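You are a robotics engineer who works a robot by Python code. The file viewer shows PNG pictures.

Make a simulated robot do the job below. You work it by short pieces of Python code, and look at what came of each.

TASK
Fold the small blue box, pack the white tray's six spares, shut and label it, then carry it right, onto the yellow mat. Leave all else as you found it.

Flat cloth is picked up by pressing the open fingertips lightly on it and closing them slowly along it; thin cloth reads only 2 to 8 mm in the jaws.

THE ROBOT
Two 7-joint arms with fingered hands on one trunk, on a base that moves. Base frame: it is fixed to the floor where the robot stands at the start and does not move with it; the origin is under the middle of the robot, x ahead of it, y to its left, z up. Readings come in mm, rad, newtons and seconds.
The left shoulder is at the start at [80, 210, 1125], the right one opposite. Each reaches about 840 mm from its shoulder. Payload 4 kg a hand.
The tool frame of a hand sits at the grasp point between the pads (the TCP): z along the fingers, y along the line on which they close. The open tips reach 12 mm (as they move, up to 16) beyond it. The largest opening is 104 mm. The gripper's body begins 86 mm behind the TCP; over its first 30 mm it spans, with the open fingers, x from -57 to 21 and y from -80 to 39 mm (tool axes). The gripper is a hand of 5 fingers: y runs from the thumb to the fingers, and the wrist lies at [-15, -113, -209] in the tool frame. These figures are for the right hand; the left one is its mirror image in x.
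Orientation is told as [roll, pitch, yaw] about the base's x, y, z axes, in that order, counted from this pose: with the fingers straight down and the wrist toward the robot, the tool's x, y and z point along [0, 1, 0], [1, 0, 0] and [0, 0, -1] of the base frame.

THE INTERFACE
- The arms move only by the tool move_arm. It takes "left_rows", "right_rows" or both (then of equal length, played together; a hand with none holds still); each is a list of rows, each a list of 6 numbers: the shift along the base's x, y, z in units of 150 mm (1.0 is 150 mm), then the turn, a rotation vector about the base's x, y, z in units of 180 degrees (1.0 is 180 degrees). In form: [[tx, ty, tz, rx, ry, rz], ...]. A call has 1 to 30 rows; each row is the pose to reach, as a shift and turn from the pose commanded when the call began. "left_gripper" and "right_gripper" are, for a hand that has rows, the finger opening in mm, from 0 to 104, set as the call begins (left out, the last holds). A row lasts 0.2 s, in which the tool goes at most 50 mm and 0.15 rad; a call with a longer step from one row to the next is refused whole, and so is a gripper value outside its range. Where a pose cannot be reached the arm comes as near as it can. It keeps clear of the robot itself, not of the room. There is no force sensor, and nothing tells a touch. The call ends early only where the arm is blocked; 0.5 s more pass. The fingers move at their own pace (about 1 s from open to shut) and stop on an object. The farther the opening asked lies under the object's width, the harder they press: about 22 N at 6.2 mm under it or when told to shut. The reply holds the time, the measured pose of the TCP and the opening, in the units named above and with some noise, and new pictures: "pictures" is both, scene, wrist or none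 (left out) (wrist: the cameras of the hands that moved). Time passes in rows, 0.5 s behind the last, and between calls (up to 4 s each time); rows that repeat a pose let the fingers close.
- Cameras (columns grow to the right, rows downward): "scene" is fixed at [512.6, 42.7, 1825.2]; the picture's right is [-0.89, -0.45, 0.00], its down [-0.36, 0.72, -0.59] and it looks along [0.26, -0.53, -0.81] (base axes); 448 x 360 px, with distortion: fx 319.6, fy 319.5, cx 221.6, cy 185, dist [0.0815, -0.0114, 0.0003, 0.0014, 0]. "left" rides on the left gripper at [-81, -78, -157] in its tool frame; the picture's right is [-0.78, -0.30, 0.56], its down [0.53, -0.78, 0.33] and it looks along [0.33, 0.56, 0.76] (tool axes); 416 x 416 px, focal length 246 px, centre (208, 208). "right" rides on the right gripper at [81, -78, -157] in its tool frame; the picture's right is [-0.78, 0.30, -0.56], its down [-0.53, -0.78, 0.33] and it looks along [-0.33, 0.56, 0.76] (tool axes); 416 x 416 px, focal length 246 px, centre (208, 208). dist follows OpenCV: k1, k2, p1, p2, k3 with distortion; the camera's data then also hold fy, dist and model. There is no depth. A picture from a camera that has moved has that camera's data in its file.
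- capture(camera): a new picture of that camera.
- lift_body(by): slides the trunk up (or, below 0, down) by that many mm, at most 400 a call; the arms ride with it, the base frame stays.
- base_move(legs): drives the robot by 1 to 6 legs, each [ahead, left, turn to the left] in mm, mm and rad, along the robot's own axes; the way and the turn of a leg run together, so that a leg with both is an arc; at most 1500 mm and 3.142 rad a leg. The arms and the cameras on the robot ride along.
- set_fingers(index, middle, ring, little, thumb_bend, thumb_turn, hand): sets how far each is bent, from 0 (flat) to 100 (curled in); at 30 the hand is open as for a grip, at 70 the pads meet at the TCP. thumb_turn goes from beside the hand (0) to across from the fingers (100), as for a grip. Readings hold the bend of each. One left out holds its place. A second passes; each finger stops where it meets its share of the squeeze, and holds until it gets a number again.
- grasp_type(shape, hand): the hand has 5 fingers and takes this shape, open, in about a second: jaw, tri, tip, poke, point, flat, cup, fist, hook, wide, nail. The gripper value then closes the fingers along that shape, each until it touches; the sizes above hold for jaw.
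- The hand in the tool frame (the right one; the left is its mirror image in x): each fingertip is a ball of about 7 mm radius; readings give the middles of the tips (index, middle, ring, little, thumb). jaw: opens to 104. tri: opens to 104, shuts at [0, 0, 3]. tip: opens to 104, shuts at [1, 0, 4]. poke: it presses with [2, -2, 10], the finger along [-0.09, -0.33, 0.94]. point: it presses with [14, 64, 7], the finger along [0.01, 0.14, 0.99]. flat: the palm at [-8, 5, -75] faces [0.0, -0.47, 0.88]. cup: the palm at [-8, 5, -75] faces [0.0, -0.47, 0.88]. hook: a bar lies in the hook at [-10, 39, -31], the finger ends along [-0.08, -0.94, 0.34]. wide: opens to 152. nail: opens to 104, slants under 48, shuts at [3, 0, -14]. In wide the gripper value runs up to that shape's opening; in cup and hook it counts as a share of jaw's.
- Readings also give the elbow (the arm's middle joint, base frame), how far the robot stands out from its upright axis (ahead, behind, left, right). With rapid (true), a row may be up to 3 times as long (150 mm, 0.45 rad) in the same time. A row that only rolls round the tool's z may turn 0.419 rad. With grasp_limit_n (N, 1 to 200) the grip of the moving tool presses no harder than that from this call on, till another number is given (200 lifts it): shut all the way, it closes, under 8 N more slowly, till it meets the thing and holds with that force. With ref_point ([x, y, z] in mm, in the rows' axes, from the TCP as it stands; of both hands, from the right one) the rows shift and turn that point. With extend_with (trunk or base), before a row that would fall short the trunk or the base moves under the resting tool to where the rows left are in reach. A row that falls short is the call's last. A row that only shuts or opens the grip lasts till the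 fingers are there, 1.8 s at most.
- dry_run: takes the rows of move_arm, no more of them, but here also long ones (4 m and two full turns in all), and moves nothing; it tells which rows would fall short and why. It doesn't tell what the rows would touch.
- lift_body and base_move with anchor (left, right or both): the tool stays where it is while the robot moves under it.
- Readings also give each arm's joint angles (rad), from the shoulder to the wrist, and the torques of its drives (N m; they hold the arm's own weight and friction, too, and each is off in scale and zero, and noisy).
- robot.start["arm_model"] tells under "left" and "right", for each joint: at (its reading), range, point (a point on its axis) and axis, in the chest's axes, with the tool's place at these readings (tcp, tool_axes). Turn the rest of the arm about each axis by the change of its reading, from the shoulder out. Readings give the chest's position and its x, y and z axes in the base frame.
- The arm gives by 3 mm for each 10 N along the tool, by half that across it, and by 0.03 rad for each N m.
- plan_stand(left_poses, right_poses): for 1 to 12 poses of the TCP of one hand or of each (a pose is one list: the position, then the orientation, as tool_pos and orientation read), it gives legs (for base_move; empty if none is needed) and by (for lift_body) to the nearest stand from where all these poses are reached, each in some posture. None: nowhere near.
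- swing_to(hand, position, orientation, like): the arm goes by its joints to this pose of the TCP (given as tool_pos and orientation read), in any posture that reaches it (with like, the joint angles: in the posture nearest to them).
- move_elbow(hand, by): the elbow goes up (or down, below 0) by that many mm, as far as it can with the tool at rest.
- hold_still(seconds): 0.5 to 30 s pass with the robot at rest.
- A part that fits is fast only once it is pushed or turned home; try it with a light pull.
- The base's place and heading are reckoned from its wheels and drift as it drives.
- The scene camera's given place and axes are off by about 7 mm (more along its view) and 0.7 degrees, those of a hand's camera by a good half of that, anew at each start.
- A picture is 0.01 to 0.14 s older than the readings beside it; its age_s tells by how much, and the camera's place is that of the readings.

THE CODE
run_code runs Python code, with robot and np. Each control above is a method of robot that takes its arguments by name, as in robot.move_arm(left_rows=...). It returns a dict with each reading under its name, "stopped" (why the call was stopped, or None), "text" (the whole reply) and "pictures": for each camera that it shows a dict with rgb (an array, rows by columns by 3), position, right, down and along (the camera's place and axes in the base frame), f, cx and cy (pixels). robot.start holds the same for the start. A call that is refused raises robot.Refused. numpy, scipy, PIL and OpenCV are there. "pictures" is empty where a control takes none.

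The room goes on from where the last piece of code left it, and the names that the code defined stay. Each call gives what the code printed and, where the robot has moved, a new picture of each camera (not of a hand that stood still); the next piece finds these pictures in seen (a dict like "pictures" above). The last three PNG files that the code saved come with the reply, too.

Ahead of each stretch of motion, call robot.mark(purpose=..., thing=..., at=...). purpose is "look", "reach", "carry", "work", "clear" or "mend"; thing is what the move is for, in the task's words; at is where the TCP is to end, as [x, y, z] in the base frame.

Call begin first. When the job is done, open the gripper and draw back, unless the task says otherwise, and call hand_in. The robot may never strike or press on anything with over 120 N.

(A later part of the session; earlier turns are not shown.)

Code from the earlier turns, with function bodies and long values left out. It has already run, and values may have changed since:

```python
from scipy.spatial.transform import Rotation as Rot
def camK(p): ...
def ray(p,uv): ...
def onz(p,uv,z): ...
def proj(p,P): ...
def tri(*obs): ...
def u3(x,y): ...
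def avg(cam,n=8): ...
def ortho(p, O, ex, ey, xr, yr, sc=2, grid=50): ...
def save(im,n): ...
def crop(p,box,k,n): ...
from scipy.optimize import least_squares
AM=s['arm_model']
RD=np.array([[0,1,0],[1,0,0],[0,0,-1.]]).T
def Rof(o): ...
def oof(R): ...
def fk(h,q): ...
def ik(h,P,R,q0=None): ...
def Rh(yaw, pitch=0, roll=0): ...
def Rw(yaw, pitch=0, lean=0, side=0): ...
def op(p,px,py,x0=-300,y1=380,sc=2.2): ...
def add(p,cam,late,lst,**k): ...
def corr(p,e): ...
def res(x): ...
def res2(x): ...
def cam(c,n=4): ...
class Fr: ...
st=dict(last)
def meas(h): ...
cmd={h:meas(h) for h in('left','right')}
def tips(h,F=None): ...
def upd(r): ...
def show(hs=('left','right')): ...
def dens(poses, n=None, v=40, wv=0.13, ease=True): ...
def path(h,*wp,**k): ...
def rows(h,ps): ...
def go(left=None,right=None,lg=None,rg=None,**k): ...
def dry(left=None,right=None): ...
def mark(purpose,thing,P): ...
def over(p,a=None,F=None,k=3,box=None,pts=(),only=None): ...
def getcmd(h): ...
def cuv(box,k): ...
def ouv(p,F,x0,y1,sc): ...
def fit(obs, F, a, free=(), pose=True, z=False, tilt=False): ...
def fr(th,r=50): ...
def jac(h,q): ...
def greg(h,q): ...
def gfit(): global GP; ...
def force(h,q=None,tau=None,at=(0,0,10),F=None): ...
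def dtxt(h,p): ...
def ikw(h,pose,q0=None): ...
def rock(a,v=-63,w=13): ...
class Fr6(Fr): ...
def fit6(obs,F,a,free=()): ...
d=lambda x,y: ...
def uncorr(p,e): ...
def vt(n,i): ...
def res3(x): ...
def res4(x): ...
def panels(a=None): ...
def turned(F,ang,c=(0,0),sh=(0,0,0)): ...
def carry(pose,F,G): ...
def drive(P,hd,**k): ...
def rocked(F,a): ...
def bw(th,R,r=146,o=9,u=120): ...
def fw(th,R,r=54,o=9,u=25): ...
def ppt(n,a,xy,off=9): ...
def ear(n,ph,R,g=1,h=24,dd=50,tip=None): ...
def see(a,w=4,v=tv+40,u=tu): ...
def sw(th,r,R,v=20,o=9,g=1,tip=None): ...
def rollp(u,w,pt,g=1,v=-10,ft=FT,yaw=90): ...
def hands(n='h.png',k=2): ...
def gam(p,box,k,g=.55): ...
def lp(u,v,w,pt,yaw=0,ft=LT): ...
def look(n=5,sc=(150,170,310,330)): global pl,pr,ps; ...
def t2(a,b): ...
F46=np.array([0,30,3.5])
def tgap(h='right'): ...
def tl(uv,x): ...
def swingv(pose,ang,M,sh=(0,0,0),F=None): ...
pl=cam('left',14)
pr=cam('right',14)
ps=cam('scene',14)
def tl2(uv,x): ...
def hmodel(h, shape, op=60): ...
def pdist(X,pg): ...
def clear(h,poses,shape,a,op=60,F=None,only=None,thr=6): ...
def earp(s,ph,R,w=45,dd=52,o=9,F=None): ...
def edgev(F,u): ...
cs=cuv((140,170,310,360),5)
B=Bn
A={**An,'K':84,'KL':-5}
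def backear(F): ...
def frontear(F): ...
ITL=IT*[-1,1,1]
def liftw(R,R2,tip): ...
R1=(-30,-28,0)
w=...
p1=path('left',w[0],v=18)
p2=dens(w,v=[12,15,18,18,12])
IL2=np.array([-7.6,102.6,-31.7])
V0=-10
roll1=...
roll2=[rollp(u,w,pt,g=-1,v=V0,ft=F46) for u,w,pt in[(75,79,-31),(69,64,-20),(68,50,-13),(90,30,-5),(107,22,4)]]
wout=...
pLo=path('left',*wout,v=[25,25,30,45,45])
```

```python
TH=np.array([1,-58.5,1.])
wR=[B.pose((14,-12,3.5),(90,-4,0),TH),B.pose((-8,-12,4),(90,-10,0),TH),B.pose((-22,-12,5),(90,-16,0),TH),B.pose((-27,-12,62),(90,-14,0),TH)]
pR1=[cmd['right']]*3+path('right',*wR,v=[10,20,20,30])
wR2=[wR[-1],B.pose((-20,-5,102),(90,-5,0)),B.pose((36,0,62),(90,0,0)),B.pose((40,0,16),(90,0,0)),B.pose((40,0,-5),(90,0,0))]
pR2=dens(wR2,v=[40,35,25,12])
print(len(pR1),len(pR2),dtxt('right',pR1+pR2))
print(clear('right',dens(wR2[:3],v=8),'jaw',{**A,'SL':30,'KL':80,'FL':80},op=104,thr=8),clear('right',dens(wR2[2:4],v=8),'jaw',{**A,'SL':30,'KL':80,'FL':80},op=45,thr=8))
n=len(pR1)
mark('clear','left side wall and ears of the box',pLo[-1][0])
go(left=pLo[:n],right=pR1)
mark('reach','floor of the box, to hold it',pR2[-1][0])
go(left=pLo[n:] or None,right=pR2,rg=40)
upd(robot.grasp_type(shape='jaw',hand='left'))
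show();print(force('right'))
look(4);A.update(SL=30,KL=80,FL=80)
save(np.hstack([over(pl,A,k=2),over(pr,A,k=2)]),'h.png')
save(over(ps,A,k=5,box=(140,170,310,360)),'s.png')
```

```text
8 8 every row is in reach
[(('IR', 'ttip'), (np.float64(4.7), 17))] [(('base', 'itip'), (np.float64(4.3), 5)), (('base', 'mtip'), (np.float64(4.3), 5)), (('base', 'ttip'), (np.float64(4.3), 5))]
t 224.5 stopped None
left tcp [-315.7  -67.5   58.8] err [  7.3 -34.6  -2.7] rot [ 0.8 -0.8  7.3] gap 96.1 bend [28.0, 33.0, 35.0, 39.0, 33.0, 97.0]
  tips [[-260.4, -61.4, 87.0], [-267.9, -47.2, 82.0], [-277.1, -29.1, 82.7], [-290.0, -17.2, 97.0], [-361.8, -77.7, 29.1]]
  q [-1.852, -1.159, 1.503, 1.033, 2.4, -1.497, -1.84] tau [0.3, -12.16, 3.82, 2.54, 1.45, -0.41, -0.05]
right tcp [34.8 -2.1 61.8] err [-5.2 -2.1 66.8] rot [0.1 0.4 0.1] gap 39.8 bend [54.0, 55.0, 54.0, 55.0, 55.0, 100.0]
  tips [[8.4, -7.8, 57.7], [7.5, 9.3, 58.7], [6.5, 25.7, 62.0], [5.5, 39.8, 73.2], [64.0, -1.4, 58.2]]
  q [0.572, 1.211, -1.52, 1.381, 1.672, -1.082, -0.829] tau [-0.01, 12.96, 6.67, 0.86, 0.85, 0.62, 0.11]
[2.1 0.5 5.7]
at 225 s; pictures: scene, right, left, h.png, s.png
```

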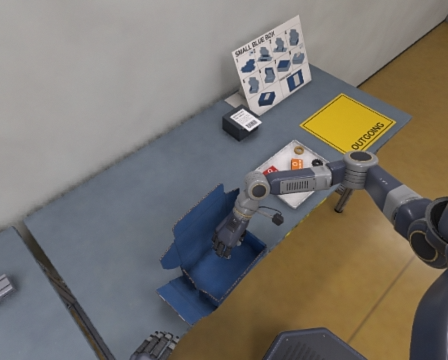

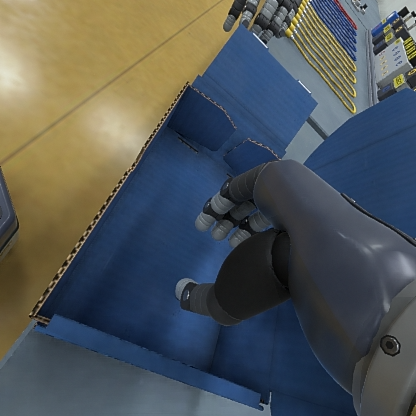

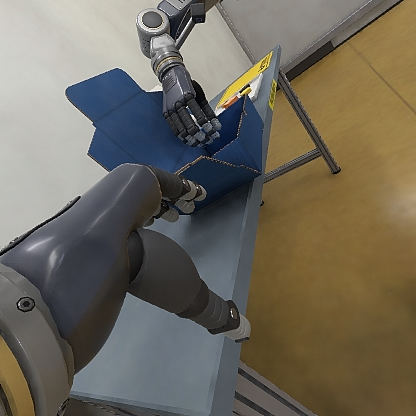

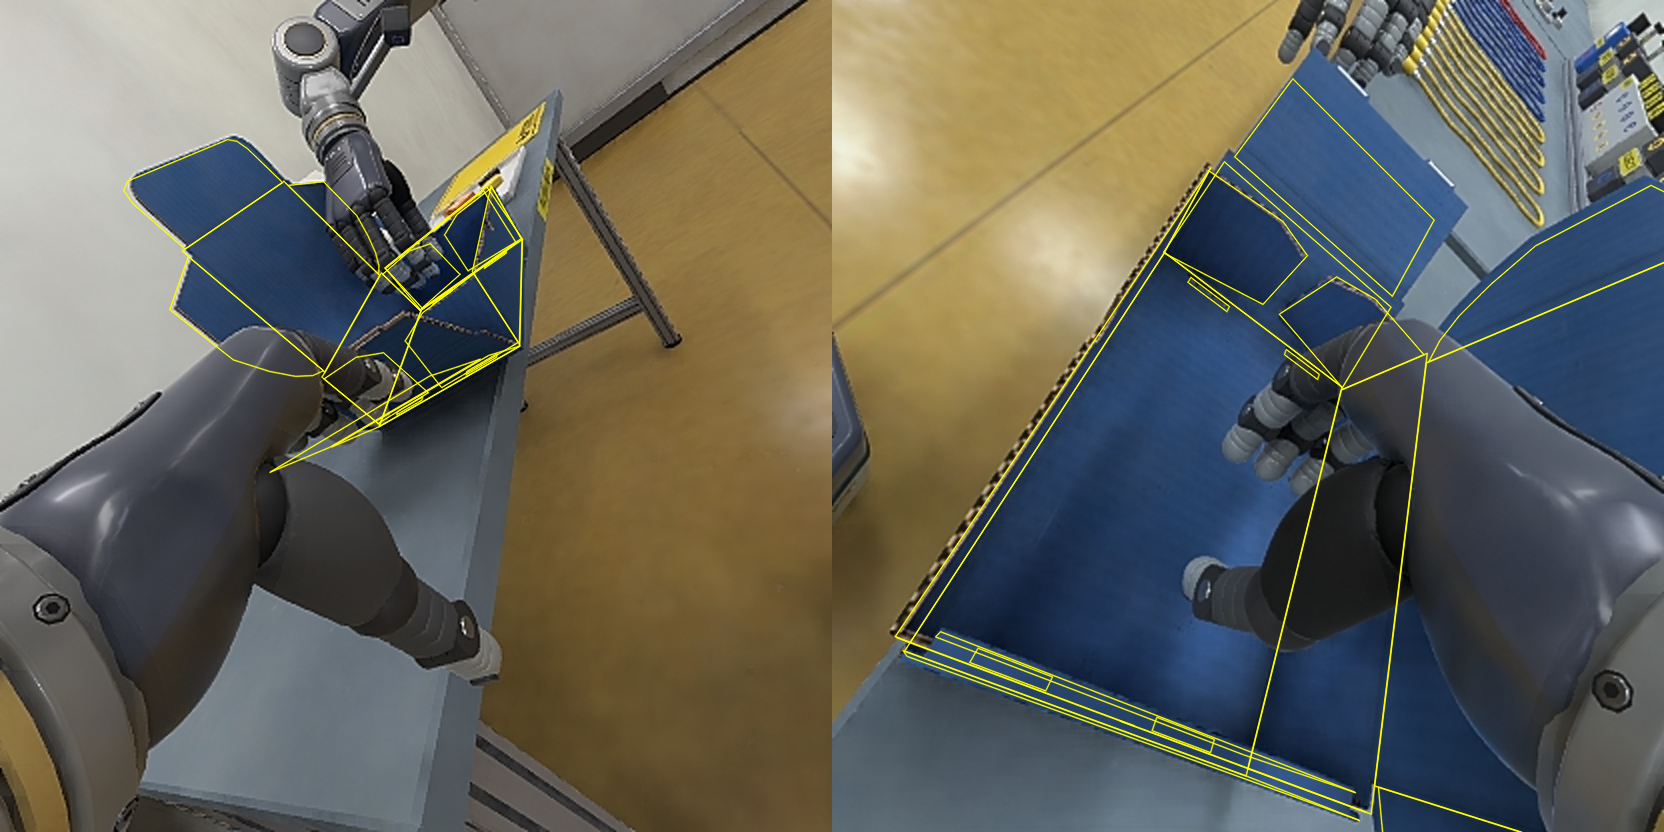

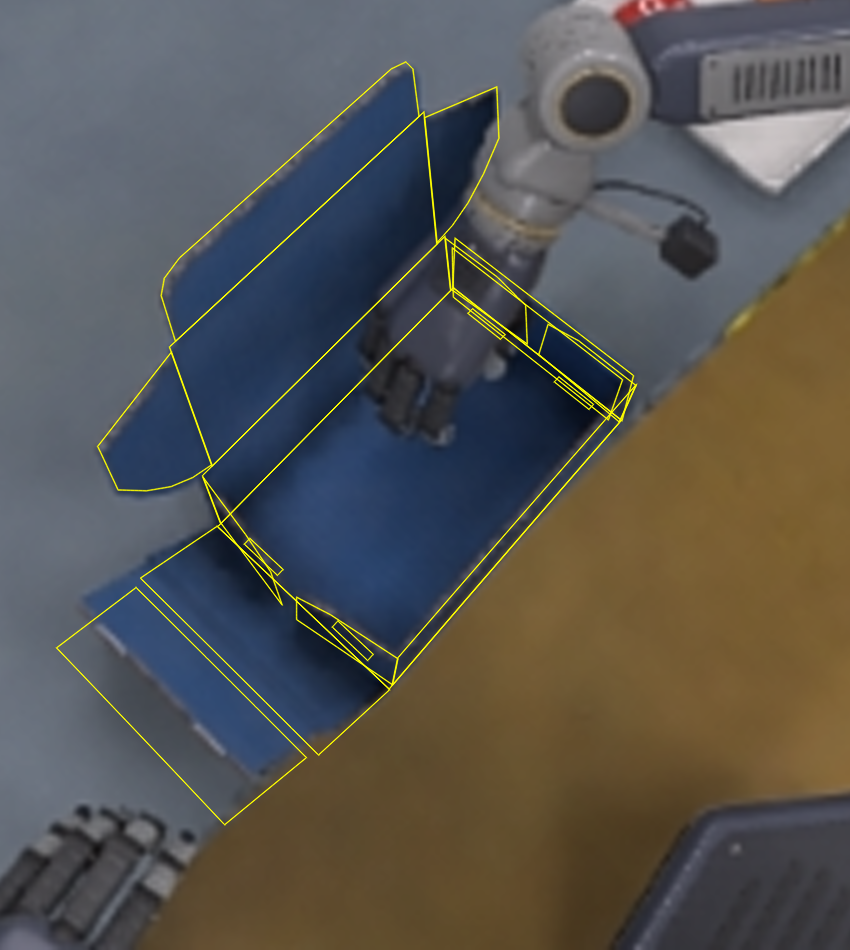

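```python
for h in cmd: cmd[h]=getcmd(h)
show()
print([j['range'] for j in robot.start['arm_model']['left']['joints']] if 'joints' in robot.start['arm_model']['left'] else robot.start['arm_model']['left'])
print({k:v for k,v in st.items() if 'elbow' in k or 'chest' in k or 'robot' in k})
print(B.loc(st['left_elbow']) if 'left_elbow' in st else '')
obs=[(ps,'IL',2,cs(81,601)),(ps,'IL',1,cs(258,777)),(pr,'IL',2,d(1467,207)),(pr,'IL',1,d(1311,51))]
_,A=fit(obs,B,A,free=('SL',),pose=False)
p=dens([cmd['left']]+roll1[1:]+roll2)
print(robot.dry_run(left_rows=rows('left',p))['text'][:900])
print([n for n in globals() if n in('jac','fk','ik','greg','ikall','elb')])
```

```text
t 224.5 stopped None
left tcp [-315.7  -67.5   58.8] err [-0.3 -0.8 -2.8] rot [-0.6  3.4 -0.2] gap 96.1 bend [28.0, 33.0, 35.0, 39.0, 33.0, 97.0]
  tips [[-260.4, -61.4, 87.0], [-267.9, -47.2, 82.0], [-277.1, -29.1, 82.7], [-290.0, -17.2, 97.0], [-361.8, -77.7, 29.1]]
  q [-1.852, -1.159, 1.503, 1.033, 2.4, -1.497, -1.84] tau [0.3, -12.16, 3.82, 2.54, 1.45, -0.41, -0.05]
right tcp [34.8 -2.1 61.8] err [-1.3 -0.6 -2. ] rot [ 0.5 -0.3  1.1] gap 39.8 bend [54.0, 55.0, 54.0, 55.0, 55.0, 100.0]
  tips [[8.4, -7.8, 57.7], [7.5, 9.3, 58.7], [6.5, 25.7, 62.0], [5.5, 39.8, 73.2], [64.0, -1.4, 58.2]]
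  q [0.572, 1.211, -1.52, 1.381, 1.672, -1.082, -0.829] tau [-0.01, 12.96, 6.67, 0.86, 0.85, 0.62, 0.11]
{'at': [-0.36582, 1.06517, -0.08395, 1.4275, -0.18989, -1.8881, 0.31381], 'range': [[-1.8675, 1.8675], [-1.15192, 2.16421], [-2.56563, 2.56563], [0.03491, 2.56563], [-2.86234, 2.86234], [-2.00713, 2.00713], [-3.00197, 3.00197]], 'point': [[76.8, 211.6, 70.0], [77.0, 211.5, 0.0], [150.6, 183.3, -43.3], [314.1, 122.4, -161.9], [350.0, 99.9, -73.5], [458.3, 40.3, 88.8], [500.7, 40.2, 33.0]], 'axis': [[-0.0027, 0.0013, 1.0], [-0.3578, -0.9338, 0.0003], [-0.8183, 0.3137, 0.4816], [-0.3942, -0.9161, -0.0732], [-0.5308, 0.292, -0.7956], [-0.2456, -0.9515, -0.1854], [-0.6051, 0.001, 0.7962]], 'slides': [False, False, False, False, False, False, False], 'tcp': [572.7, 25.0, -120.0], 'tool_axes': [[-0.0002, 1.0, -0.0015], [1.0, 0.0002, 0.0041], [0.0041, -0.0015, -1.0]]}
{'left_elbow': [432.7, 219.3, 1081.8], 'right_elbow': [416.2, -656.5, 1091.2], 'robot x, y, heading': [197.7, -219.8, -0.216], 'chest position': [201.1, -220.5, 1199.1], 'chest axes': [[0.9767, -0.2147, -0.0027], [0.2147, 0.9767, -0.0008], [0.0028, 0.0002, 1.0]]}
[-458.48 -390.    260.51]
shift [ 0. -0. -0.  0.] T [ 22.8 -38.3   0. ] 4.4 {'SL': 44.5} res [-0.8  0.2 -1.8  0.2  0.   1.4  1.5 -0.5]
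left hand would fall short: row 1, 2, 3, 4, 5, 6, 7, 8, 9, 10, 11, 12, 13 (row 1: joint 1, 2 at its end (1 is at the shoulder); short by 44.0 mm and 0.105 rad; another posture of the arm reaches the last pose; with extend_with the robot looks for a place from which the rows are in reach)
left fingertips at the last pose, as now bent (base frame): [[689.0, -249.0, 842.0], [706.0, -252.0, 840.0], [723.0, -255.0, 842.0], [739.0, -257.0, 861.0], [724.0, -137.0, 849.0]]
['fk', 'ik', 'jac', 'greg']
at 225 s; pictures: scene
```

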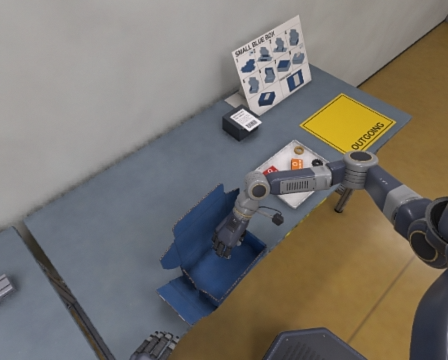

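```python
def tochest(pose):
    C=np.array(st['chest axes']);o=np.array(st['chest position']);return C@(pose[0]-o),C@pose[1]
def fromchest(X): return np.array(st['chest position'])+np.array(st['chest axes']).T@X
def selfmotion(h,q,step=.12,n=40):
    P,R,_=fk(h,q);out=[];rg=np.array(AM[h]['range'])
    for sg in(1,-1):
        x=np.array(q,float);prev=None;L=[]
        for i in range(n):
            pts,a,tcp,Rt=jac(h,x);J=np.r_[np.array([np.cross(a[k],tcp-pts[k]) for k in range(7)]).T,a.T*.2]
            nv=np.linalg.svd(J)[2][-1]
            if prev is None: nv=nv*sg*np.sign(nv[0])
            elif nv@prev<0: nv=-nv
            prev=nv;x=x+step*nv
            for _ in range(3):
                pts,a,tcp,Rt=jac(h,x);J=np.r_[np.array([np.cross(a[k],tcp-pts[k]) for k in range(7)]).T,a.T*.2]
                x=x+np.linalg.pinv(J)@np.r_[P/1e3-tcp,.2*Rot.from_matrix(R@Rt.T).as_rotvec()]
            L.append((x.copy(),B.loc(fromchest(fk(h,x)[2][3])),float(np.min(np.minimum(x-rg[:,0],rg[:,1]-x)))))
        out.append(L)
    return out
q=st['left_joint angles']
for L in selfmotion('left',q,step=.25,n=22):
    print('--')
    for x,e,m in L: print(x.round(2),e.round(0),round(m,2))
print(B.loc(fromchest(fk('left',q)[2][1])),B.loc(fromchest(fk('left',q)[2][5])))
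```

```text
--
[-1.85 -1.07  1.66  1.03  2.25 -1.56 -1.78] [-448. -390.  232.] 0.01
[-1.87 -0.99  1.81  1.03  2.1  -1.63 -1.73] [-433. -389.  208.] -0.0
[-1.9  -0.91  1.98  1.03  1.95 -1.71 -1.7 ] [-416. -384.  186.] -0.03
[-1.95 -0.84  2.15  1.03  1.82 -1.78 -1.67] [-398. -376.  168.] -0.08
[-2.02 -0.78  2.33  1.03  1.69 -1.86 -1.66] [-379. -366.  154.] -0.15
[-2.09 -0.73  2.51  1.03  1.56 -1.93 -1.65] [-361. -355.  143.] -0.23
[-2.18 -0.7   2.7   1.03  1.44 -1.99 -1.66] [-344. -342.  136.] -0.32
[-2.28 -0.68  2.88  1.03  1.32 -2.06 -1.67] [-328. -329.  131.] -0.41
[-2.38 -0.67  3.07  1.03  1.2  -2.12 -1.69] [-313. -315.  129.] -0.51
[-2.47 -0.67  3.25  1.03  1.08 -2.17 -1.72] [-299. -300.  129.] -0.69
[-2.57 -0.68  3.43  1.03  0.95 -2.22 -1.76] [-286. -285.  132.] -0.87
[-2.66 -0.7   3.61  1.03  0.81 -2.27 -1.81] [-273. -270.  137.] -1.04
[-2.74 -0.73  3.78  1.03  0.67 -2.31 -1.87] [-262. -254.  144.] -1.21
[-2.8  -0.77  3.93  1.03  0.51 -2.34 -1.94] [-252. -239.  153.] -1.37
[-2.86 -0.82  4.08  1.03  0.34 -2.37 -2.02] [-243. -224.  164.] -1.52
[-2.9  -0.87  4.22  1.03  0.17 -2.39 -2.11] [-237. -209.  178.] -1.66
[-2.94 -0.93  4.35  1.03 -0.01 -2.39 -2.2 ] [-231. -195.  193.] -1.79
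[-2.96 -0.99  4.48  1.03 -0.19 -2.38 -2.29] [-228. -182.  210.] -1.91
[-2.97 -1.06  4.6   1.03 -0.37 -2.37 -2.39] [-227. -170.  229.] -2.04
[-2.98 -1.13  4.73  1.03 -0.56 -2.34 -2.47] [-229. -160.  249.] -2.16
[-2.97 -1.2   4.85  1.03 -0.74 -2.29 -2.55] [-233. -151.  272.] -2.29
[-2.95 -1.28  4.98  1.03 -0.92 -2.23 -2.62] [-240. -144.  295.] -2.42
--
[-1.87 -1.24  1.36  1.03  2.56 -1.44 -1.91] [-470. -381.  285.] -0.09
[-1.89 -1.33  1.21  1.03  2.72 -1.4  -1.98] [-476. -372.  311.] -0.18
[-1.93 -1.4   1.07  1.03  2.89 -1.37 -2.07] [-477. -359.  337.] -0.25
[-1.97 -1.48  0.93  1.03  3.05 -1.36 -2.15] [-476. -343.  360.] -0.32
[-2.03 -1.54  0.78  1.03  3.22 -1.36 -2.24] [-470. -326.  381.] -0.39
[-2.09 -1.59  0.64  1.03  3.38 -1.37 -2.32] [-462. -306.  399.] -0.52
[-2.16 -1.64  0.49  1.03  3.54 -1.4  -2.4 ] [-450. -286.  414.] -0.68
[-2.24 -1.67  0.33  1.03  3.7  -1.44 -2.47] [-435. -265.  425.] -0.84
[-2.32 -1.69  0.18  1.03  3.85 -1.49 -2.54] [-419. -244.  432.] -0.99
[-2.4  -1.7   0.02  1.03  4.01 -1.55 -2.6 ] [-400. -223.  435.] -1.14
[-2.49 -1.69 -0.14  1.03  4.15 -1.61 -2.65] [-379. -203.  434.] -1.29
[-2.57 -1.68 -0.3   1.03  4.3  -1.69 -2.69] [-358. -186.  427.] -1.44
[-2.65 -1.64 -0.46  1.03  4.45 -1.77 -2.72] [-336. -170.  417.] -1.59
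[-2.73 -1.6  -0.62  1.03  4.6  -1.86 -2.74] [-314. -157.  402.] -1.74
[-2.79 -1.54 -0.77  1.03  4.75 -1.94 -2.74] [-294. -147.  383.] -1.89
[-2.85 -1.48 -0.92  1.03  4.91 -2.03 -2.73] [-276. -141.  361.] -2.05
[-2.9  -1.41 -1.06  1.03  5.07 -2.11 -2.7 ] [-260. -139.  338.] -2.21
[-2.94 -1.33 -1.2   1.03  5.24 -2.19 -2.66] [-247. -141.  313.] -2.38
[-2.96 -1.26 -1.34  1.03  5.42 -2.25 -2.6 ] [-238. -146.  289.] -2.55
[-2.97 -1.18 -1.46  1.03  5.6  -2.3  -2.53] [-231. -153.  265.] -2.73
[-2.98 -1.11 -1.59  1.03  5.78 -2.34 -2.45] [-228. -162.  243.] -2.92
[-2.97 -1.04 -1.71  1.03  5.96 -2.37 -2.36] [-227. -173.  223.] -3.1
[-187.89 -428.48  377.43] [-516.95 -101.02  186.67]
at 225 s; pictures: none, as the robot has not moved
```

```python
qg=[1.0,1.1,-1.5,1.2,2.0,-1.3,-1.2]
for p in roll1[1:]+roll2:
    qq,e,m=ik('left',*tochest(p),qg);qg=qq;print(qq.round(2),round(e,1),round(m,2),B.loc(fromchest(fk('left',qq)[2][3])).round(0))
def simswing(h,q0,q1,n=11):
    for t in np.linspace(0,1,n):
        P,R,pts=fk(h,(1-t)*np.array(q0)+t*np.array(q1));C=np.array(st['chest axes'])
        print(round(t,1),B.loc(fromchest(P)).round(0),'fing',B.loc(fromchest(P+R@[0,60,5])).round(0),'thumb',B.loc(fromchest(P+R@[0,-60,5])).round(0),'elb',B.loc(fromchest(pts[3])).round(0))
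pa=B.pose((-320,-130,130),(-70,-28,0));pb=rollp(275,150,-30,g=-1,v=-40,yaw=80)
qa,e,m=ik('left',*tochest(pa),st['left_joint angles']);print(qa.round(2),e,m)
qb,e,m=ik('left',*tochest(pb),[1.0,1.1,-1.5,1.2,2.0,-1.3,-1.2]);print(qb.round(2),e,m)
simswing('left',qa,qb)
print(dtxt('left',path('left',pa)))
```

```text
[ 0.84  1.   -1.12  0.73  2.09 -1.75 -1.79] 0.0 0.25 [-393. -288.  209.]
[ 0.81  0.92 -1.04  0.83  2.12 -1.72 -1.72] 0.0 0.29 [-377. -293.  187.]
[ 0.75  0.83 -0.95  0.87  2.11 -1.69 -1.69] 0.0 0.32 [-353. -294.  165.]
[ 0.69  0.76 -0.88  0.86  2.1  -1.68 -1.71] 0.0 0.32 [-334. -294.  152.]
[ 0.69  0.76 -0.93  0.95  2.05 -1.6  -1.67] 0.0 0.4 [-334. -295.  151.]
[ 0.75  0.83 -1.09  1.08  1.93 -1.48 -1.55] 0.0 0.52 [-356. -293.  168.]
[ 0.75  0.84 -1.11  1.11  1.91 -1.46 -1.52] 0.0 0.55 [-358. -291.  171.]
[ 0.74  0.92 -1.21  1.21  1.81 -1.37 -1.39] 0.0 0.63 [-369. -280.  189.]
[ 0.73  0.96 -1.28  1.24  1.73 -1.33 -1.31] 0.0 0.67 [-373. -271.  200.]
[ 0.74  1.02 -1.35  1.25  1.67 -1.32 -1.27] 0.0 0.69 [-382. -266.  215.]
[ 0.72  1.1  -1.43  1.29  1.6  -1.31 -1.17] 0.0 0.7 [-388. -254.  237.]
[-1.56 -0.94  1.89  1.45  2.04 -1.65 -1.41] 0.008695984723829918 0.20950681330629295
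[ 1.17  1.09 -1.19  1.05  2.14 -1.7  -1.56] 0.0038032475605811033 0.3089894185760016
0.0 [-320. -130.  130.] fing [-268. -111.  154.] thumb [-368. -147.   97.] elb [-425. -464.  196.]
0.1 [-274. -190.   48.] fing [-232. -162.   80.] thumb [-311. -218.    9.] elb [-371. -515.  155.]
0.2 [-194. -216.   13.] fing [-163. -183.   53.] thumb [-217. -249.  -32.] elb [-306. -535.  122.]
0.3 [-112. -202.   23.] fing [ -91. -170.   70.] thumb [-123. -234.  -27.] elb [-243. -523.   98.]
0.4 [ -52. -161.   65.] fing [ -40. -135.  118.] thumb [ -54. -186.   10.] elb [-198. -483.   82.]
0.5 [ -25. -111.  121.] fing [-17. -95. 179.] thumb [ -23. -127.   63.] elb [-180. -426.   77.]
0.6 [-28. -67. 172.] fing [-17. -62. 231.] thumb [-29. -72. 112.] elb [-195. -366.   83.]
0.7 [-56. -35. 202.] fing [-37. -37. 259.] thumb [-65. -31. 142.] elb [-240. -319.  102.]
0.8 [-109.  -14.  202.] fing [-77. -20. 253.] thumb [-132.   -7.  147.] elb [-307. -298.  134.]
0.9 [-193.  -12.  176.] fing [-148.  -13.  216.] thumb [-230.   -9.  129.] elb [-379. -311.  178.]
1.0 [-308.  -46.  135.] fing [-254.  -36.  161.] thumb [-356.  -54.  101.] elb [-441. -357.  231.]
every row is in reach
at 225 s; pictures: scene
```

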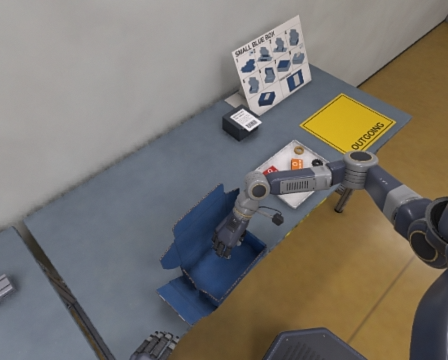

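```python
from scipy.optimize import minimize
q0=np.array(st['left_joint angles']);C_=np.array(st['chest axes']);rgL=np.array(AM['left']['range'])
HP=np.array([[0,60,5],[28,60,0],[0,-60,5],[0,0,0],[-85,-84,-165]],float)
def hp(q):
    P,R,pts=fk('left',q);return B.loc(np.array(st['chest position'])+(P+HP@R.T)@C_)
pb=rollp(270,110,-31,g=-1,v=-25,yaw=85)
qb,e,m=ik('left',*tochest(pb),[1.0,1.1,-1.3,1.0,2.1,-1.6,-1.5]);print(qb.round(2),e,m)
ts=np.linspace(0,1,9)
def res(qv):
    X=np.array([hp((1-t)*a+t*b) for a,b in((q0,qv),(qv,qb)) for t in ts])
    o=[np.diff(X[:,3],axis=0).ravel()*.25,np.maximum(0,X[:,:4,0]+255).ravel()*(np.clip((X[:,:4,1]+130)/30,0,1)*np.clip((170-X[:,:4,2])/30,0,1)).ravel()*1.,np.maximum(0,45-X[1:,:4,2]).ravel()*2,
       np.maximum(0,X[:,:4,0]+200).ravel()*.3,(qv-(q0+qb)/2)*12]
    return np.concatenate(o)
best=None
for s in range(6):
    x0=np.clip((q0+qb)/2+np.random.RandomState(s).randn(7)*.35,rgL[:,0]+.2,rgL[:,1]-.2)
    r=least_squares(res,x0,bounds=(rgL[:,0]+.15,rgL[:,1]-.15),max_nfev=25)
    if best is None or r.cost<best.cost: best=r
qv=best.x;print(best.cost,qv.round(2))
simswing('left',q0,qv,7);simswing('left',qv,qb,7)
```

```text
[ 1.01  1.08 -1.19  0.81  2.12 -1.76 -1.74] 0.005399984612527779 0.24314944452966203
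2085.8865104674946 [ 0.3  -0.58  1.68  2.42  2.26 -1.84 -1.73]
0.0 [-318.  -70.   59.] fing [-264.  -59.   84.] thumb [-366.  -81.   26.] elb [-461. -388.  258.]
0.2 [-334. -140.   87.] fing [-285. -125.  119.] thumb [-378. -152.   47.] elb [-445. -484.  232.]
0.3 [-338. -199.  123.] fing [-292. -183.  160.] thumb [-378. -211.   80.] elb [-395. -564.  207.]
0.5 [-331. -248.  163.] fing [-287. -232.  200.] thumb [-371. -259.  119.] elb [-323. -614.  184.]
0.7 [-317. -286.  198.] fing [-272. -267.  232.] thumb [-360. -299.  157.] elb [-242. -631.  162.]
0.8 [-299. -310.  224.] fing [-252. -284.  251.] thumb [-345. -328.  190.] elb [-168. -616.  143.]
1.0 [-284. -317.  238.] fing [-240. -281.  256.] thumb [-331. -346.  214.] elb [-112. -575.  126.]
0.0 [-284. -317.  238.] fing [-240. -281.  256.] thumb [-331. -346.  214.] elb [-112. -575.  126.]
0.2 [-297. -267.  248.] fing [-257. -250.  290.] thumb [-336. -275.  204.] elb [-126. -506.   94.]
0.3 [-294. -193.  262.] fing [-262. -198.  312.] thumb [-323. -180.  211.] elb [-163. -440.   78.]
0.5 [-265. -113.  278.] fing [-238. -130.  329.] thumb [-285.  -88.  227.] elb [-220. -383.   82.]
0.7 [-221.  -48.  265.] fing [-193.  -67.  314.] thumb [-241.  -24.  213.] elb [-290. -342.  108.]
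0.8 [-214.  -14.  195.] fing [-175.  -24.  239.] thumb [-246.   -1.  145.] elb [-363. -320.  158.]
1.0 [-303.  -28.   95.] fing [-249.  -23.  121.] thumb [-351.  -32.   60.] elb [-426. -320.  230.]
at 225 s; pictures: none, as the robot has not moved
```

```python
def qs(x): 
    a=np.r_[x[0],x[1],x[2],x[3:7]];b=np.r_[x[7],x[8],x[9],x[3:7]];return a,b
def res(x):
    a,b=qs(x)
    X=np.array([hp((1-t)*u+t*v) for u,v in((q0,a),(a,b)) for t in ts]+[hp(qb)])
    o=[np.diff(X[:,3],axis=0).ravel()*np.r_[[.5]*51,[.17]*3],np.maximum(0,X[:-1,:4,0]+255).ravel()*(np.clip((X[:-1,:4,1]+130)/30,0,1)*np.clip((170-X[:-1,:4,2])/30,0,1)).ravel()*1.,np.maximum(0,45-X[1:,:4,2]).ravel()*2,
       (a[3:]-q0[3:])*15,[(x[7]-.8)*40,(x[8]-.35)*100,(x[0]-q0[0])*10]]
    return np.concatenate(o)
x0=np.r_[-1.5,-.1,2.0,1.9,1.8,-1.5,-1.2,.8,.2,-.4]
lo=np.r_[rgL[:,0],rgL[:3,0]]+.15;hi=np.r_[rgL[:,1],rgL[:3,1]]-.15
r=least_squares(res,x0,bounds=(lo,hi),max_nfev=40);qa,qc=qs(r.x);print(r.cost,qa.round(2),qc.round(2))
simswing('left',q0,qa,6);simswing('left',qa,qc,7)
print(robot.dry_run(left_rows=rows('left',[pb]))['text'][:400])
```

```text
1393.4554806511378 [-1.61 -0.15  2.42  1.02  2.54 -1.82 -1.71] [ 0.8   0.17 -0.06  1.02  2.54 -1.82 -1.71]
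0.0 [-318.  -70.   59.] fing [-264.  -59.   84.] thumb [-366.  -81.   26.] elb [-461. -388.  258.]
0.2 [-292.  -63.   84.] fing [-249.  -50.  124.] thumb [-329.  -74.   38.] elb [-431. -406.  203.]
0.4 [-288.  -63.  111.] fing [-258.  -50.  161.] thumb [-309.  -72.   55.] elb [-390. -423.  155.]
0.6 [-299.  -74.  130.] fing [-285.  -64.  188.] thumb [-306.  -79.   70.] elb [-339. -435.  118.]
0.8 [-319.  -97.  138.] fing [-319.  -91.  198.] thumb [-311.  -95.   78.] elb [-280. -442.   92.]
1.0 [-336. -131.  131.] fing [-349. -133.  190.] thumb [-317. -122.   75.] elb [-218. -442.   79.]
0.0 [-336. -131.  131.] fing [-349. -133.  190.] thumb [-317. -122.   75.] elb [-218. -442.   79.]
0.2 [-317. -140.  111.] fing [-334. -139.  169.] thumb [-295. -133.   56.] elb [-199. -454.   78.]
0.3 [-299. -137.  106.] fing [-319. -137.  163.] thumb [-272. -130.   52.] elb [-182. -452.   78.]
0.5 [-286. -125.  115.] fing [-309. -126.  171.] thumb [-258. -116.   62.] elb [-172. -439.   77.]
0.7 [-285. -110.  132.] fing [-307. -114.  188.] thumb [-257.  -98.   80.] elb [-174. -423.   77.]
0.8 [-294.  -99.  151.] fing [-313. -106.  208.] thumb [-269.  -86.   98.] elb [-188. -411.   77.]
1.0 [-309.  -97.  162.] fing [-324. -104.  220.] thumb [-288.  -84.  107.] elb [-212. -409.   78.]
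left hand would fall short: row 1 (row 1: joint 1, 2 at its end (1 is at the shoulder); short by 53.0 mm and 0.14 rad; another posture of the arm reaches the last pose; with extend_with the robot looks for a place from which the rows are in reach)
left fingertips at the last pose, as now bent (base frame): [[724.0, -79.0, 944.0], [740.0, -82.0, 942.0], [757.0, -83.0, 943.0], [775.0, -73.0, 956.0],
at 225 s; pictures: scene
```

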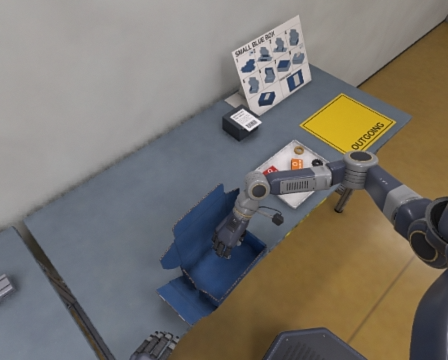

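```python
def cost_pts(X):
    return [np.diff(X[:,[0,2,4]],axis=0).ravel()*.3,np.maximum(0,X[:,:4,0]+255).ravel()*(np.clip((X[:,:4,1]+130)/30,0,1)*np.clip((170-X[:,:4,2])/30,0,1)).ravel()*1.,np.maximum(0,45-X[1:,:4,2]).ravel()*2,np.maximum(0,X[:,:4,0]+200).ravel()*.5]
def res3(x):
    a,b=x[:7],x[7:]
    X=np.array([hp((1-t)*u+t*v) for u,v in((q0,a),(a,b),(b,qb)) for t in np.linspace(0,1,6)])
    return np.concatenate(cost_pts(X)+[(a[3:]-b[3:])*10])
r=least_squares(res3,np.r_[qa,qc],bounds=(np.tile(rgL[:,0]+.15,2),np.tile(rgL[:,1]-.15,2)),max_nfev=30);qa3,qc3=r.x[:7],r.x[7:];print(r.cost,qa3.round(2),qc3.round(2))
simswing('left',q0,qa3,6);simswing('left',qa3,qc3,6);simswing('left',qc3,qb,6)
def res2(a):
    X=np.array([hp((1-t)*u+t*v) for u,v in((q0,a),(a,qb)) for t in np.linspace(0,1,9)])
    return np.concatenate(cost_pts(X))
r=least_squares(res2,qa3,bounds=(rgL[:,0]+.15,rgL[:,1]-.15),max_nfev=30);q2=r.x;print(r.cost,q2.round(2))
simswing('left',q0,q2,6);simswing('left',q2,qb,8)
```

```text
2012.5137553435209 [-1.42 -0.1   2.42  1.28  2.02 -1.74 -0.19] [ 1.56  0.09 -0.55  1.29  1.85 -1.65 -0.21]
0.0 [-318.  -70.   59.] fing [-264.  -59.   84.] thumb [-366.  -81.   26.] elb [-461. -388.  258.]
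0.2 [-291.  -82.   74.] fing [-248.  -57.  109.] thumb [-326. -107.   33.] elb [-430. -416.  200.]
0.4 [-280.  -93.   96.] fing [-253.  -55.  134.] thumb [-300. -130.   53.] elb [-385. -438.  151.]
0.6 [-284. -106.  117.] fing [-273.  -59.  153.] thumb [-286. -152.   78.] elb [-329. -451.  113.]
0.8 [-297. -123.  132.] fing [-301.  -70.  160.] thumb [-283. -174.  103.] elb [-266. -454.   88.]
1.0 [-313. -145.  137.] fing [-330.  -90.  154.] thumb [-287. -197.  124.] elb [-200. -445.   78.]
0.0 [-313. -145.  137.] fing [-330.  -90.  154.] thumb [-287. -197.  124.] elb [-200. -445.   78.]
0.2 [-300. -147.  117.] fing [-318.  -91.  130.] thumb [-273. -200.  107.] elb [-183. -452.   78.]
0.4 [-290. -138.  112.] fing [-309.  -82.  124.] thumb [-262. -190.  104.] elb [-171. -446.   78.]
0.6 [-291. -124.  117.] fing [-310.  -68.  130.] thumb [-262. -176.  108.] elb [-172. -434.   77.]
0.8 [-302. -116.  119.] fing [-321.  -61.  132.] thumb [-273. -168.  109.] elb [-183. -430.   77.]
1.0 [-316. -121.  108.] fing [-335.  -65.  119.] thumb [-287. -174.   99.] elb [-197. -439.   77.]
0.0 [-316. -121.  108.] fing [-335.  -65.  119.] thumb [-287. -174.   99.] elb [-197. -439.   77.]
0.2 [-297. -103.  102.] fing [-301.  -48.  125.] thumb [-284. -157.   77.] elb [-259. -437.   85.]
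0.4 [-286.  -88.   93.] fing [-272.  -39.  124.] thumb [-291. -137.   57.] elb [-317. -421.  106.]
0.6 [-284.  -73.   85.] fing [-253.  -35.  120.] thumb [-307. -111.   45.] elb [-366. -394.  138.]
0.8 [-290.  -54.   84.] fing [-245.  -31.  118.] thumb [-329.  -76.   44.] elb [-403. -359.  180.]
1.0 [-303.  -28.   95.] fing [-249.  -23.  121.] thumb [-351.  -32.   60.] elb [-426. -320.  230.]
6939.3244425406565 [ 0.38 -0.49  1.47  2.4   1.88 -1.86  1.55]
0.0 [-318.  -70.   59.] fing [-264.  -59.   84.] thumb [-366.  -81.   26.] elb [-461. -388.  258.]
0.2 [-322. -183.   80.] fing [-284. -142.  102.] thumb [-353. -226.   50.] elb [-434. -505.  222.]
0.4 [-302. -254.  124.] fing [-286. -197.  131.] thumb [-310. -313.  113.] elb [-359. -590.  190.]
0.6 [-281. -287.  175.] fing [-284. -228.  161.] thumb [-269. -345.  187.] elb [-260. -623.  160.]
0.8 [-274. -292.  218.] fing [-292. -246.  184.] thumb [-247. -334.  253.] elb [-169. -605.  135.]
1.0 [-291. -287.  248.] fing [-315. -262.  199.] thumb [-263. -304.  299.] elb [-109. -549.  114.]
0.0 [-291. -287.  248.] fing [-315. -262.  199.] thumb [-263. -304.  299.] elb [-109. -549.  114.]
0.1 [-283. -254.  263.] fing [-303. -204.  236.] thumb [-255. -297.  294.] elb [-128. -495.   90.]
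0.3 [-271. -210.  273.] fing [-283. -151.  274.] thumb [-250. -267.  274.] elb [-161. -443.   78.]
0.4 [-251. -158.  278.] fing [-250. -105.  305.] thumb [-241. -212.  252.] elb [-206. -396.   79.]
0.6 [-224. -105.  270.] fing [-209.  -65.  312.] thumb [-229. -146.  226.] elb [-261. -359.   94.]
0.7 [-205.  -60.  236.] fing [-176.  -35.  282.] thumb [-225.  -86.  185.] elb [-320. -332.  125.]
0.9 [-222.  -30.  171.] fing [-179.  -17.  211.] thumb [-257.  -44.  124.] elb [-377. -319.  171.]
1.0 [-303.  -28.   95.] fing [-249.  -23.  121.] thumb [-351.  -32.   60.] elb [-426. -320.  230.]
at 225 s; pictures: none, as the robot has not moved
```

```python
def q2pose(h,q):
    P,R,_=fk(h,q);C=np.array(st['chest axes']);return fromchest(P),C.T@R
def swing(h,pose,like):
    o=Rot.from_matrix(pose[1]@RD.T).as_euler('xyz')
    r=upd(robot.swing_to(hand=h,position=[float(a) for a in pose[0]],orientation=[float(a) for a in o],like=[float(a) for a in like]))
    cmd[h]=pose;print(r['time_s'],r['stopped'],st[h+'_joint angles'],B.loc(meas(h)[0]).round(0),B.loc(pose[0]).round(0),st['chest position']);return r
mark('mend','left arm posture for the left inner wall',pb[0])
r=swing('left',q2pose('left',qa3),qa3)
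if abs(np.array(st['left_joint angles'])-qa3).max()<.6:
    r=swing('left',q2pose('left',qc3),qc3)
    if abs(np.array(st['left_joint angles'])-qc3).max()<.7: r=swing('left',pb,qb)
show()
look(4);A.update(KL=80,FL=80)
save(np.hstack([over(pl,A,k=2),over(pr,A,k=2)]),'h.png')
save(over(ps,A,k=5,box=(120,170,310,360)),'s.png')
```

```text
Traceback (most recent call last):
  File "code162", line 9, in <module>
    r=swing('left',q2pose('left',qa3),qa3)
  File "code162", line 6, in swing
    r=upd(robot.swing_to(hand=h,position=[float(a) for a in pose[0]],orientation=[float(a) for a in o],like=[float(a) for a in like]))
          ~~~~~~~~~~~~~~^^^^^^^^^^^^^^^^^^^^^^^^^^^^^^^^^^^^^^^^^^^^^^^^^^^^^^^^^^^^^^^^^^^^^^^^^^^^^^^^^^^^^^^^^^^^^^^^^^^^^^^^^^^^^
Refused: it found no way there; nothing moved
at 225 s; pictures: scene
```

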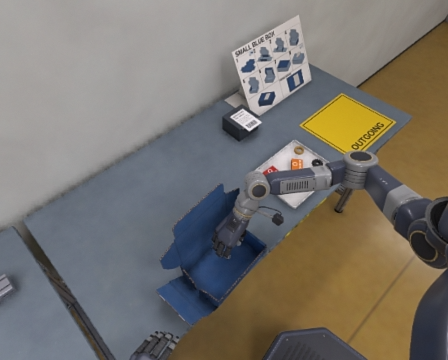

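```python
for uvw,R_ in[((-300,-120,120),(-45,-27,0)),((-300,-120,125),(-20,-27,0)),((-305,-110,130),(0,-30,0)),((-300,-90,130),(-30,-30,0))]:
    ps_=B.pose(uvw,R_);print(uvw,R_,dtxt('left',path('left',ps_)))
    qq,e,m=ik('left',*tochest(ps_),[-1.2,-.6,1.5,1.6,1.5,-1.2,-.8]);print('  ',qq.round(2),round(e,1))
    L=selfmotion('left',qq,step=.3,n=14)
    for side in L: print('    ',[(x[:3].round(1).tolist(),int(e[2]),round(m,1)) for x,e,m in side[1::3]])
```

```text
(-300, -120, 120) (-45, -27, 0) every row is in reach
   [-1.27 -0.72  1.78  1.8   1.74 -1.35 -1.1 ] 0.0
     [([-1.2, -1.0, 1.5], 224, 0.1), ([-1.3, -1.4, 1.2], 343, -0.3), ([-1.5, -1.7, 1.0], 432, -0.6), ([-1.7, -1.9, 0.6], 502, -0.9), ([-2.1, -2.1, 0.2], 544, -1.4)]
     [([-1.4, -0.5, 2.1], 105, 0.4), ([-1.9, -0.3, 2.8], 86, -0.2), ([-2.5, -0.3, 3.5], 86, -0.9), ([-3.0, -0.5, 4.1], 102, -1.5), ([-3.2, -0.8, 4.5], 157, -2.0)]
(-300, -120, 125) (-20, -27, 0) every row is in reach
   [-0.88 -0.49  1.54  2.11  1.31 -1.19 -0.77] 0.0
     [([-1.0, -0.2, 1.8], 81, 0.5), ([-1.5, -0.1, 2.4], 77, 0.1), ([-2.2, -0.0, 3.1], 76, -0.5), ([-2.8, -0.1, 3.7], 77, -1.2), ([-3.4, -0.1, 4.4], 79, -1.8)]
     [([-0.9, -0.9, 1.4], 186, 0.3), ([-1.1, -1.4, 1.2], 320, -0.2), ([-1.2, -1.5, 1.1], 375, -0.4), ([-1.3, -1.6, 1.0], 396, -0.5), ([-1.3, -1.7, 1.0], 418, -1.0)]
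(-305, -110, 130) (0, -30, 0) every row is in reach
   [-0.26 -0.32  0.9   2.28  0.86 -1.04 -0.56] 0.0
     [([0.2, -0.2, 0.5], 87, 0.3), ([0.8, -0.2, -0.0], 85, 0.3), ([1.5, -0.2, -0.6], 89, 0.3), ([2.1, -0.5, -1.1], 115, -0.3), ([2.5, -1.0, -1.1], 213, -0.6)]
     [([-0.6, -0.6, 1.1], 127, 0.3), ([-0.9, -1.0, 1.1], 216, 0.2), ([-1.1, -1.2, 1.0], 290, -0.1), ([-1.2, -1.5, 0.9], 355, -0.3), ([-1.5, -1.7, 0.8], 442, -0.6)]
(-300, -90, 130) (-30, -30, 0) every row is in reach
   [-1.19 -0.61  1.72  1.93  1.54 -1.15 -0.9 ] 0.0
     [([-1.2, -0.9, 1.5], 202, 0.2), ([-1.3, -1.3, 1.2], 315, -0.2), ([-1.4, -1.6, 1.1], 381, -0.4), ([-1.5, -1.7, 0.9], 434, -0.8), ([-1.7, -1.9, 0.7], 500, -1.4)]
     [([-1.4, -0.4, 2.1], 92, 0.5), ([-1.9, -0.2, 2.7], 80, -0.2), ([-2.5, -0.2, 3.4], 79, -0.8), ([-3.1, -0.3, 4.0], 87, -1.5), ([-3.4, -0.6, 4.6], 131, -2.0)]
at 225 s; pictures: scene
```

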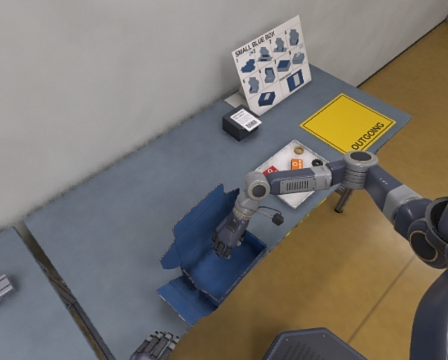

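```python
def ikj(h,pose,q0,j,val):
    P,R=tochest(pose);rg=np.array(AM[h]['range'])
    def f(q):
        p,r,_=fk(h,q);return np.r_[p-P,200*Rot.from_matrix(r@R.T).as_rotvec(),20*(q[j]-val)]
    r=least_squares(f,np.clip(q0,rg[:,0]+.01,rg[:,1]-.01),bounds=(rg[:,0],rg[:,1]),max_nfev=60);return r.x,np.linalg.norm(r.fun[:6])
for P2,P3 in[(B.pose((-330,-90,150),(-25,-27,0)),B.pose((-330,-50,150),(-40,-28,0))),(B.pose((-340,-60,170),(-20,-27,0)),B.pose((-330,-30,160),(-40,-28,0))),(B.pose((-300,-50,170),(-10,-27,0)),B.pose((-310,-30,160),(-40,-28,0)))]:
    a,e1=ikj('left',P2,[-1.0,-.4,1.6,2.0,1.3,-1.2,-.8],0,-1.15)
    b,e2=ikj('left',P3,[1.0,.5,-.6,1.8,1.5,-1.2,-.8],0,1.2)
    print(a.round(2),round(e1,1),b.round(2),round(e2,1),dtxt('left',path('left',P2)));simswing('left',a,b,6)
```

```text
[-1.19 -1.01  1.57  1.94  1.72 -0.84 -0.76] 0.1 [ 1.2   0.55 -0.52  1.64  1.39 -1.61 -0.99] 0.0 every row is in reach
0.0 [-330.  -90.  150.] fing [-306.  -40.  173.] thumb [-352. -136.  118.] elb [-409. -554.  217.]
0.2 [-273. -158.   39.] fing [-263. -101.   57.] thumb [-278. -211.   12.] elb [-294. -597.  152.]
0.4 [-186. -129.   40.] fing [-181.  -75.   66.] thumb [-184. -180.    8.] elb [-196. -555.  105.]
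0.6 [-167.  -62.  105.] fing [-159.  -15.  142.] thumb [-168. -104.   62.] elb [-169. -466.   80.]
0.8 [-221.  -24.  156.] fing [-199.   15.  196.] thumb [-236.  -59.  109.] elb [-225. -394.   81.]
1.0 [-330.  -50.  150.] fing [-294.   -8.  174.] thumb [-363.  -89.  117.] elb [-325. -395.  112.]
[-1.3  -1.15  1.57  1.93  1.67 -0.69 -0.56] 0.3 [ 1.2   0.63 -0.6   1.6   1.43 -1.53 -0.96] 0.0 every row is in reach
0.0 [-340.  -60.  170.] fing [-321.   -8.  193.] thumb [-358. -108.  138.] elb [-440. -535.  254.]
0.2 [-292. -156.   22.] fing [-288.  -97.   35.] thumb [-290. -212.    1.] elb [-323. -602.  173.]
0.4 [-180. -131.   16.] fing [-180.  -73.   34.] thumb [-172. -185.   -8.] elb [-209. -568.  112.]
0.6 [-148.  -48.   98.] fing [-144.    1.  131.] thumb [-144.  -94.   59.] elb [-171. -470.   80.]
0.8 [-205.   -2.  165.] fing [-187.   38.  205.] thumb [-218.  -39.  118.] elb [-232. -386.   83.]
1.0 [-330.  -30.  160.] fing [-294.   12.  184.] thumb [-363.  -69.  127.] elb [-345. -390.  124.]
[-1.35 -0.95  1.57  2.12  1.02 -0.76  0.01] 0.6 [ 1.2   0.59 -0.63  1.66  1.4  -1.51 -0.92] 0.0 every row is in reach
0.0 [-300.  -50.  170.] fing [-290.    4.  193.] thumb [-309. -101.  138.] elb [-417. -516.  203.]
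0.2 [-263. -128.   35.] fing [-264.  -68.   42.] thumb [-258. -185.   18.] elb [-306. -574.  142.]
0.4 [-171. -108.   31.] fing [-172.  -49.   41.] thumb [-164. -165.   13.] elb [-205. -541.   99.]
0.6 [-147.  -40.  105.] fing [-142.   14.  131.] thumb [-146.  -90.   73.] elb [-176. -453.   78.]
0.8 [-201.   -2.  166.] fing [-182.   42.  202.] thumb [-215.  -43.  124.] elb [-235. -383.   84.]
1.0 [-310.  -30.  160.] fing [-274.   12.  184.] thumb [-343.  -69.  127.] elb [-338. -393.  119.]
at 225 s; pictures: scene
```

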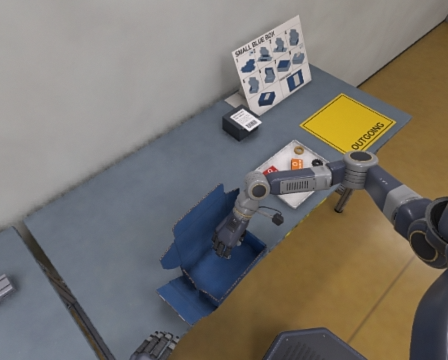

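```python
P2=B.pose((-305,-115,122),(-8,-29,0))
qq,e,m=ik('left',*tochest(P2),[-.5,-.4,1.2,2.2,1.0,-1.1,-.6]);print(qq.round(2))
for side in selfmotion('left',qq,step=.3,n=10): print('    ',[(x[:4].round(2).tolist(),int(e[2]),round(m,1)) for x,e,m in side[::2]])
p=path('left',P2);print(len(p),dtxt('left',p))
mark('mend','left arm posture for the left inner wall',P2[0])
r=go(left=p);show(['left']);print(B.loc(st['left_elbow']).round(0),st['chest position'])
```

```text
[-0.48 -0.33  1.17  2.2   1.07 -1.13 -0.7 ]
     [([-0.29, -0.23, 1.05, 2.2], 87, 0.4), ([0.15, -0.13, 0.68, 2.2], 82, 0.4), ([0.59, -0.11, 0.28, 2.2], 81, 0.4), ([1.02, -0.1, -0.13, 2.2], 81, 0.4), ([1.46, -0.12, -0.54, 2.2], 81, 0.4)]
     [([-0.63, -0.49, 1.23, 2.2], 115, 0.4), ([-0.84, -0.85, 1.2, 2.2], 183, 0.3), ([-1.0, -1.15, 1.12, 2.2], 262, 0.0), ([-1.08, -1.3, 1.06, 2.2], 307, -0.2), ([-1.13, -1.38, 1.02, 2.2], 331, -0.2)]
10 every row is in reach
t 227.1 stopped None
left tcp [-306.  -115.5  120.9] err [-1.  -0.5 -1.1] rot [-3.7  0.9 -0.3] gap 98.0 bend [31.0, 30.0, 30.0, 33.0, 34.0, 97.0]
  tips [[-294.8, -65.2, 146.2], [-310.2, -60.7, 145.8], [-327.1, -59.5, 147.6], [-345.4, -69.1, 161.0], [-311.8, -165.5, 90.2]]
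  q [-0.845, -0.89, 1.203, 2.168, 1.288, -0.593, -0.44] tau [0.14, -4.71, 2.74, 4.7, 0.35, 1.15, -0.01]
[-338. -610.  196.] [199.7, -222.2, 1200.0]
at 227 s; pictures: scene, left
```

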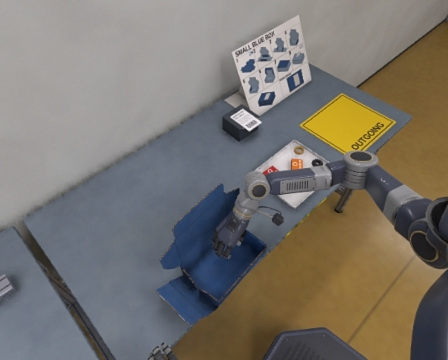

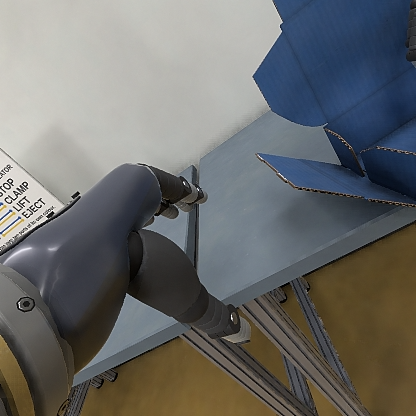

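```python
r=upd(robot.move_elbow(hand='left',by=-125));print(r['text'][:200]);show(['left']);print(B.loc(st['left_elbow']).round(0))
cmd['left']=P2
w=[B.pose((-305,-30,135),(-20,-29,0)),B.pose((-305,-15,115),(-60,-30,0)),rollp(255,88,-32,g=-1,v=V0)]
p=path('left',*w,*roll1[1:]);print(len(p),dtxt('left',p))
```

```text
time_s: 231.1
left_tool_pos: [655.6, -4.3, 941.6]
left_orientation: [-0.074, -0.518, -0.385]
left_finger_gap: 98.0
left_shape: jaw
left_bend: [31.0, 30.0, 30.0, 33.0, 34.0, 97.0]
left_fingertips: [[-5
t 231.1 stopped None
left tcp [-304.4 -114.5  120.3] err [ 0.6  0.5 -1.7] rot [-3.7  0.8 -0.3] gap 98.0 bend [31.0, 30.0, 30.0, 33.0, 34.0, 97.0]
  tips [[-293.1, -64.2, 145.7], [-308.5, -59.7, 145.4], [-325.4, -58.5, 147.1], [-343.7, -68.2, 160.5], [-310.1, -164.5, 89.5]]
  q [-0.154, -0.175, 0.988, 2.169, 1.079, -1.304, -0.789] tau [-0.39, 1.57, 0.45, 5.46, 0.97, 0.84, 0.04]
[-174. -494.   86.]
20 every row is in reach
at 231 s; pictures: scene
```

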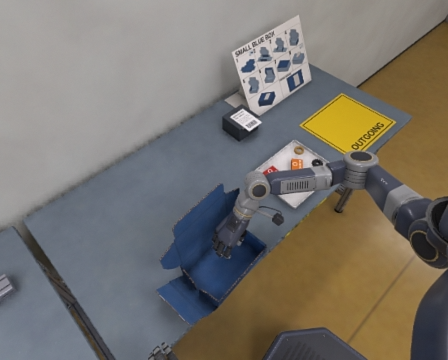

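```python
for h in cmd: cmd[h]=getcmd(h)
show()
w=[B.pose((-305,-25,138),(-12,-29,0)),B.pose((-308,-10,122),(-50,-30,0)),rollp(262,92,-32,g=-1,v=V0)]
pL=path('left',*w);pR=path('right',B.pose((40,0,16),(90,0,0)),B.pose((40,0,-5),(90,0,0)),v=[25,11])
print(len(pL),len(pR),dtxt('left',pL+dens([w[-1]]+roll1[1:]+roll2)),dtxt('right',pR))
print(clear('left',dens([cmd['left']]+w,v=10),'jaw',A,op=70,thr=20))
```

```text
t 231.1 stopped None
left tcp [-304.4 -114.5  120.3] err [ 0.6  1.7 -0.8] rot [ 0.4  0.4 -0.4] gap 98.0 bend [31.0, 30.0, 30.0, 33.0, 34.0, 97.0]
  tips [[-293.1, -64.2, 145.7], [-308.5, -59.7, 145.4], [-325.4, -58.5, 147.1], [-343.7, -68.2, 160.5], [-310.1, -164.5, 89.5]]
  q [-0.154, -0.175, 0.988, 2.169, 1.079, -1.304, -0.789] tau [-0.39, 1.57, 0.45, 5.46, 0.97, 0.84, 0.04]
right tcp [35.4  0.2 61.7] err [-0.7  1.7 -2.1] rot [ 0.4 -0.1  1. ] gap 39.8 bend [54.0, 55.0, 54.0, 55.0, 55.0, 100.0]
  tips [[8.9, -5.4, 57.6], [8.1, 11.7, 58.5], [7.2, 28.1, 61.8], [6.1, 42.3, 72.9], [64.5, 0.9, 58.2]]
  q [0.571, 1.21, -1.52, 1.377, 1.672, -1.082, -0.831] tau [0.18, 12.79, 6.66, 1.02, 0.87, 0.63, 0.06]
14 4 every row is in reach every row is in reach
[]
at 235 s; pictures: scene
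```

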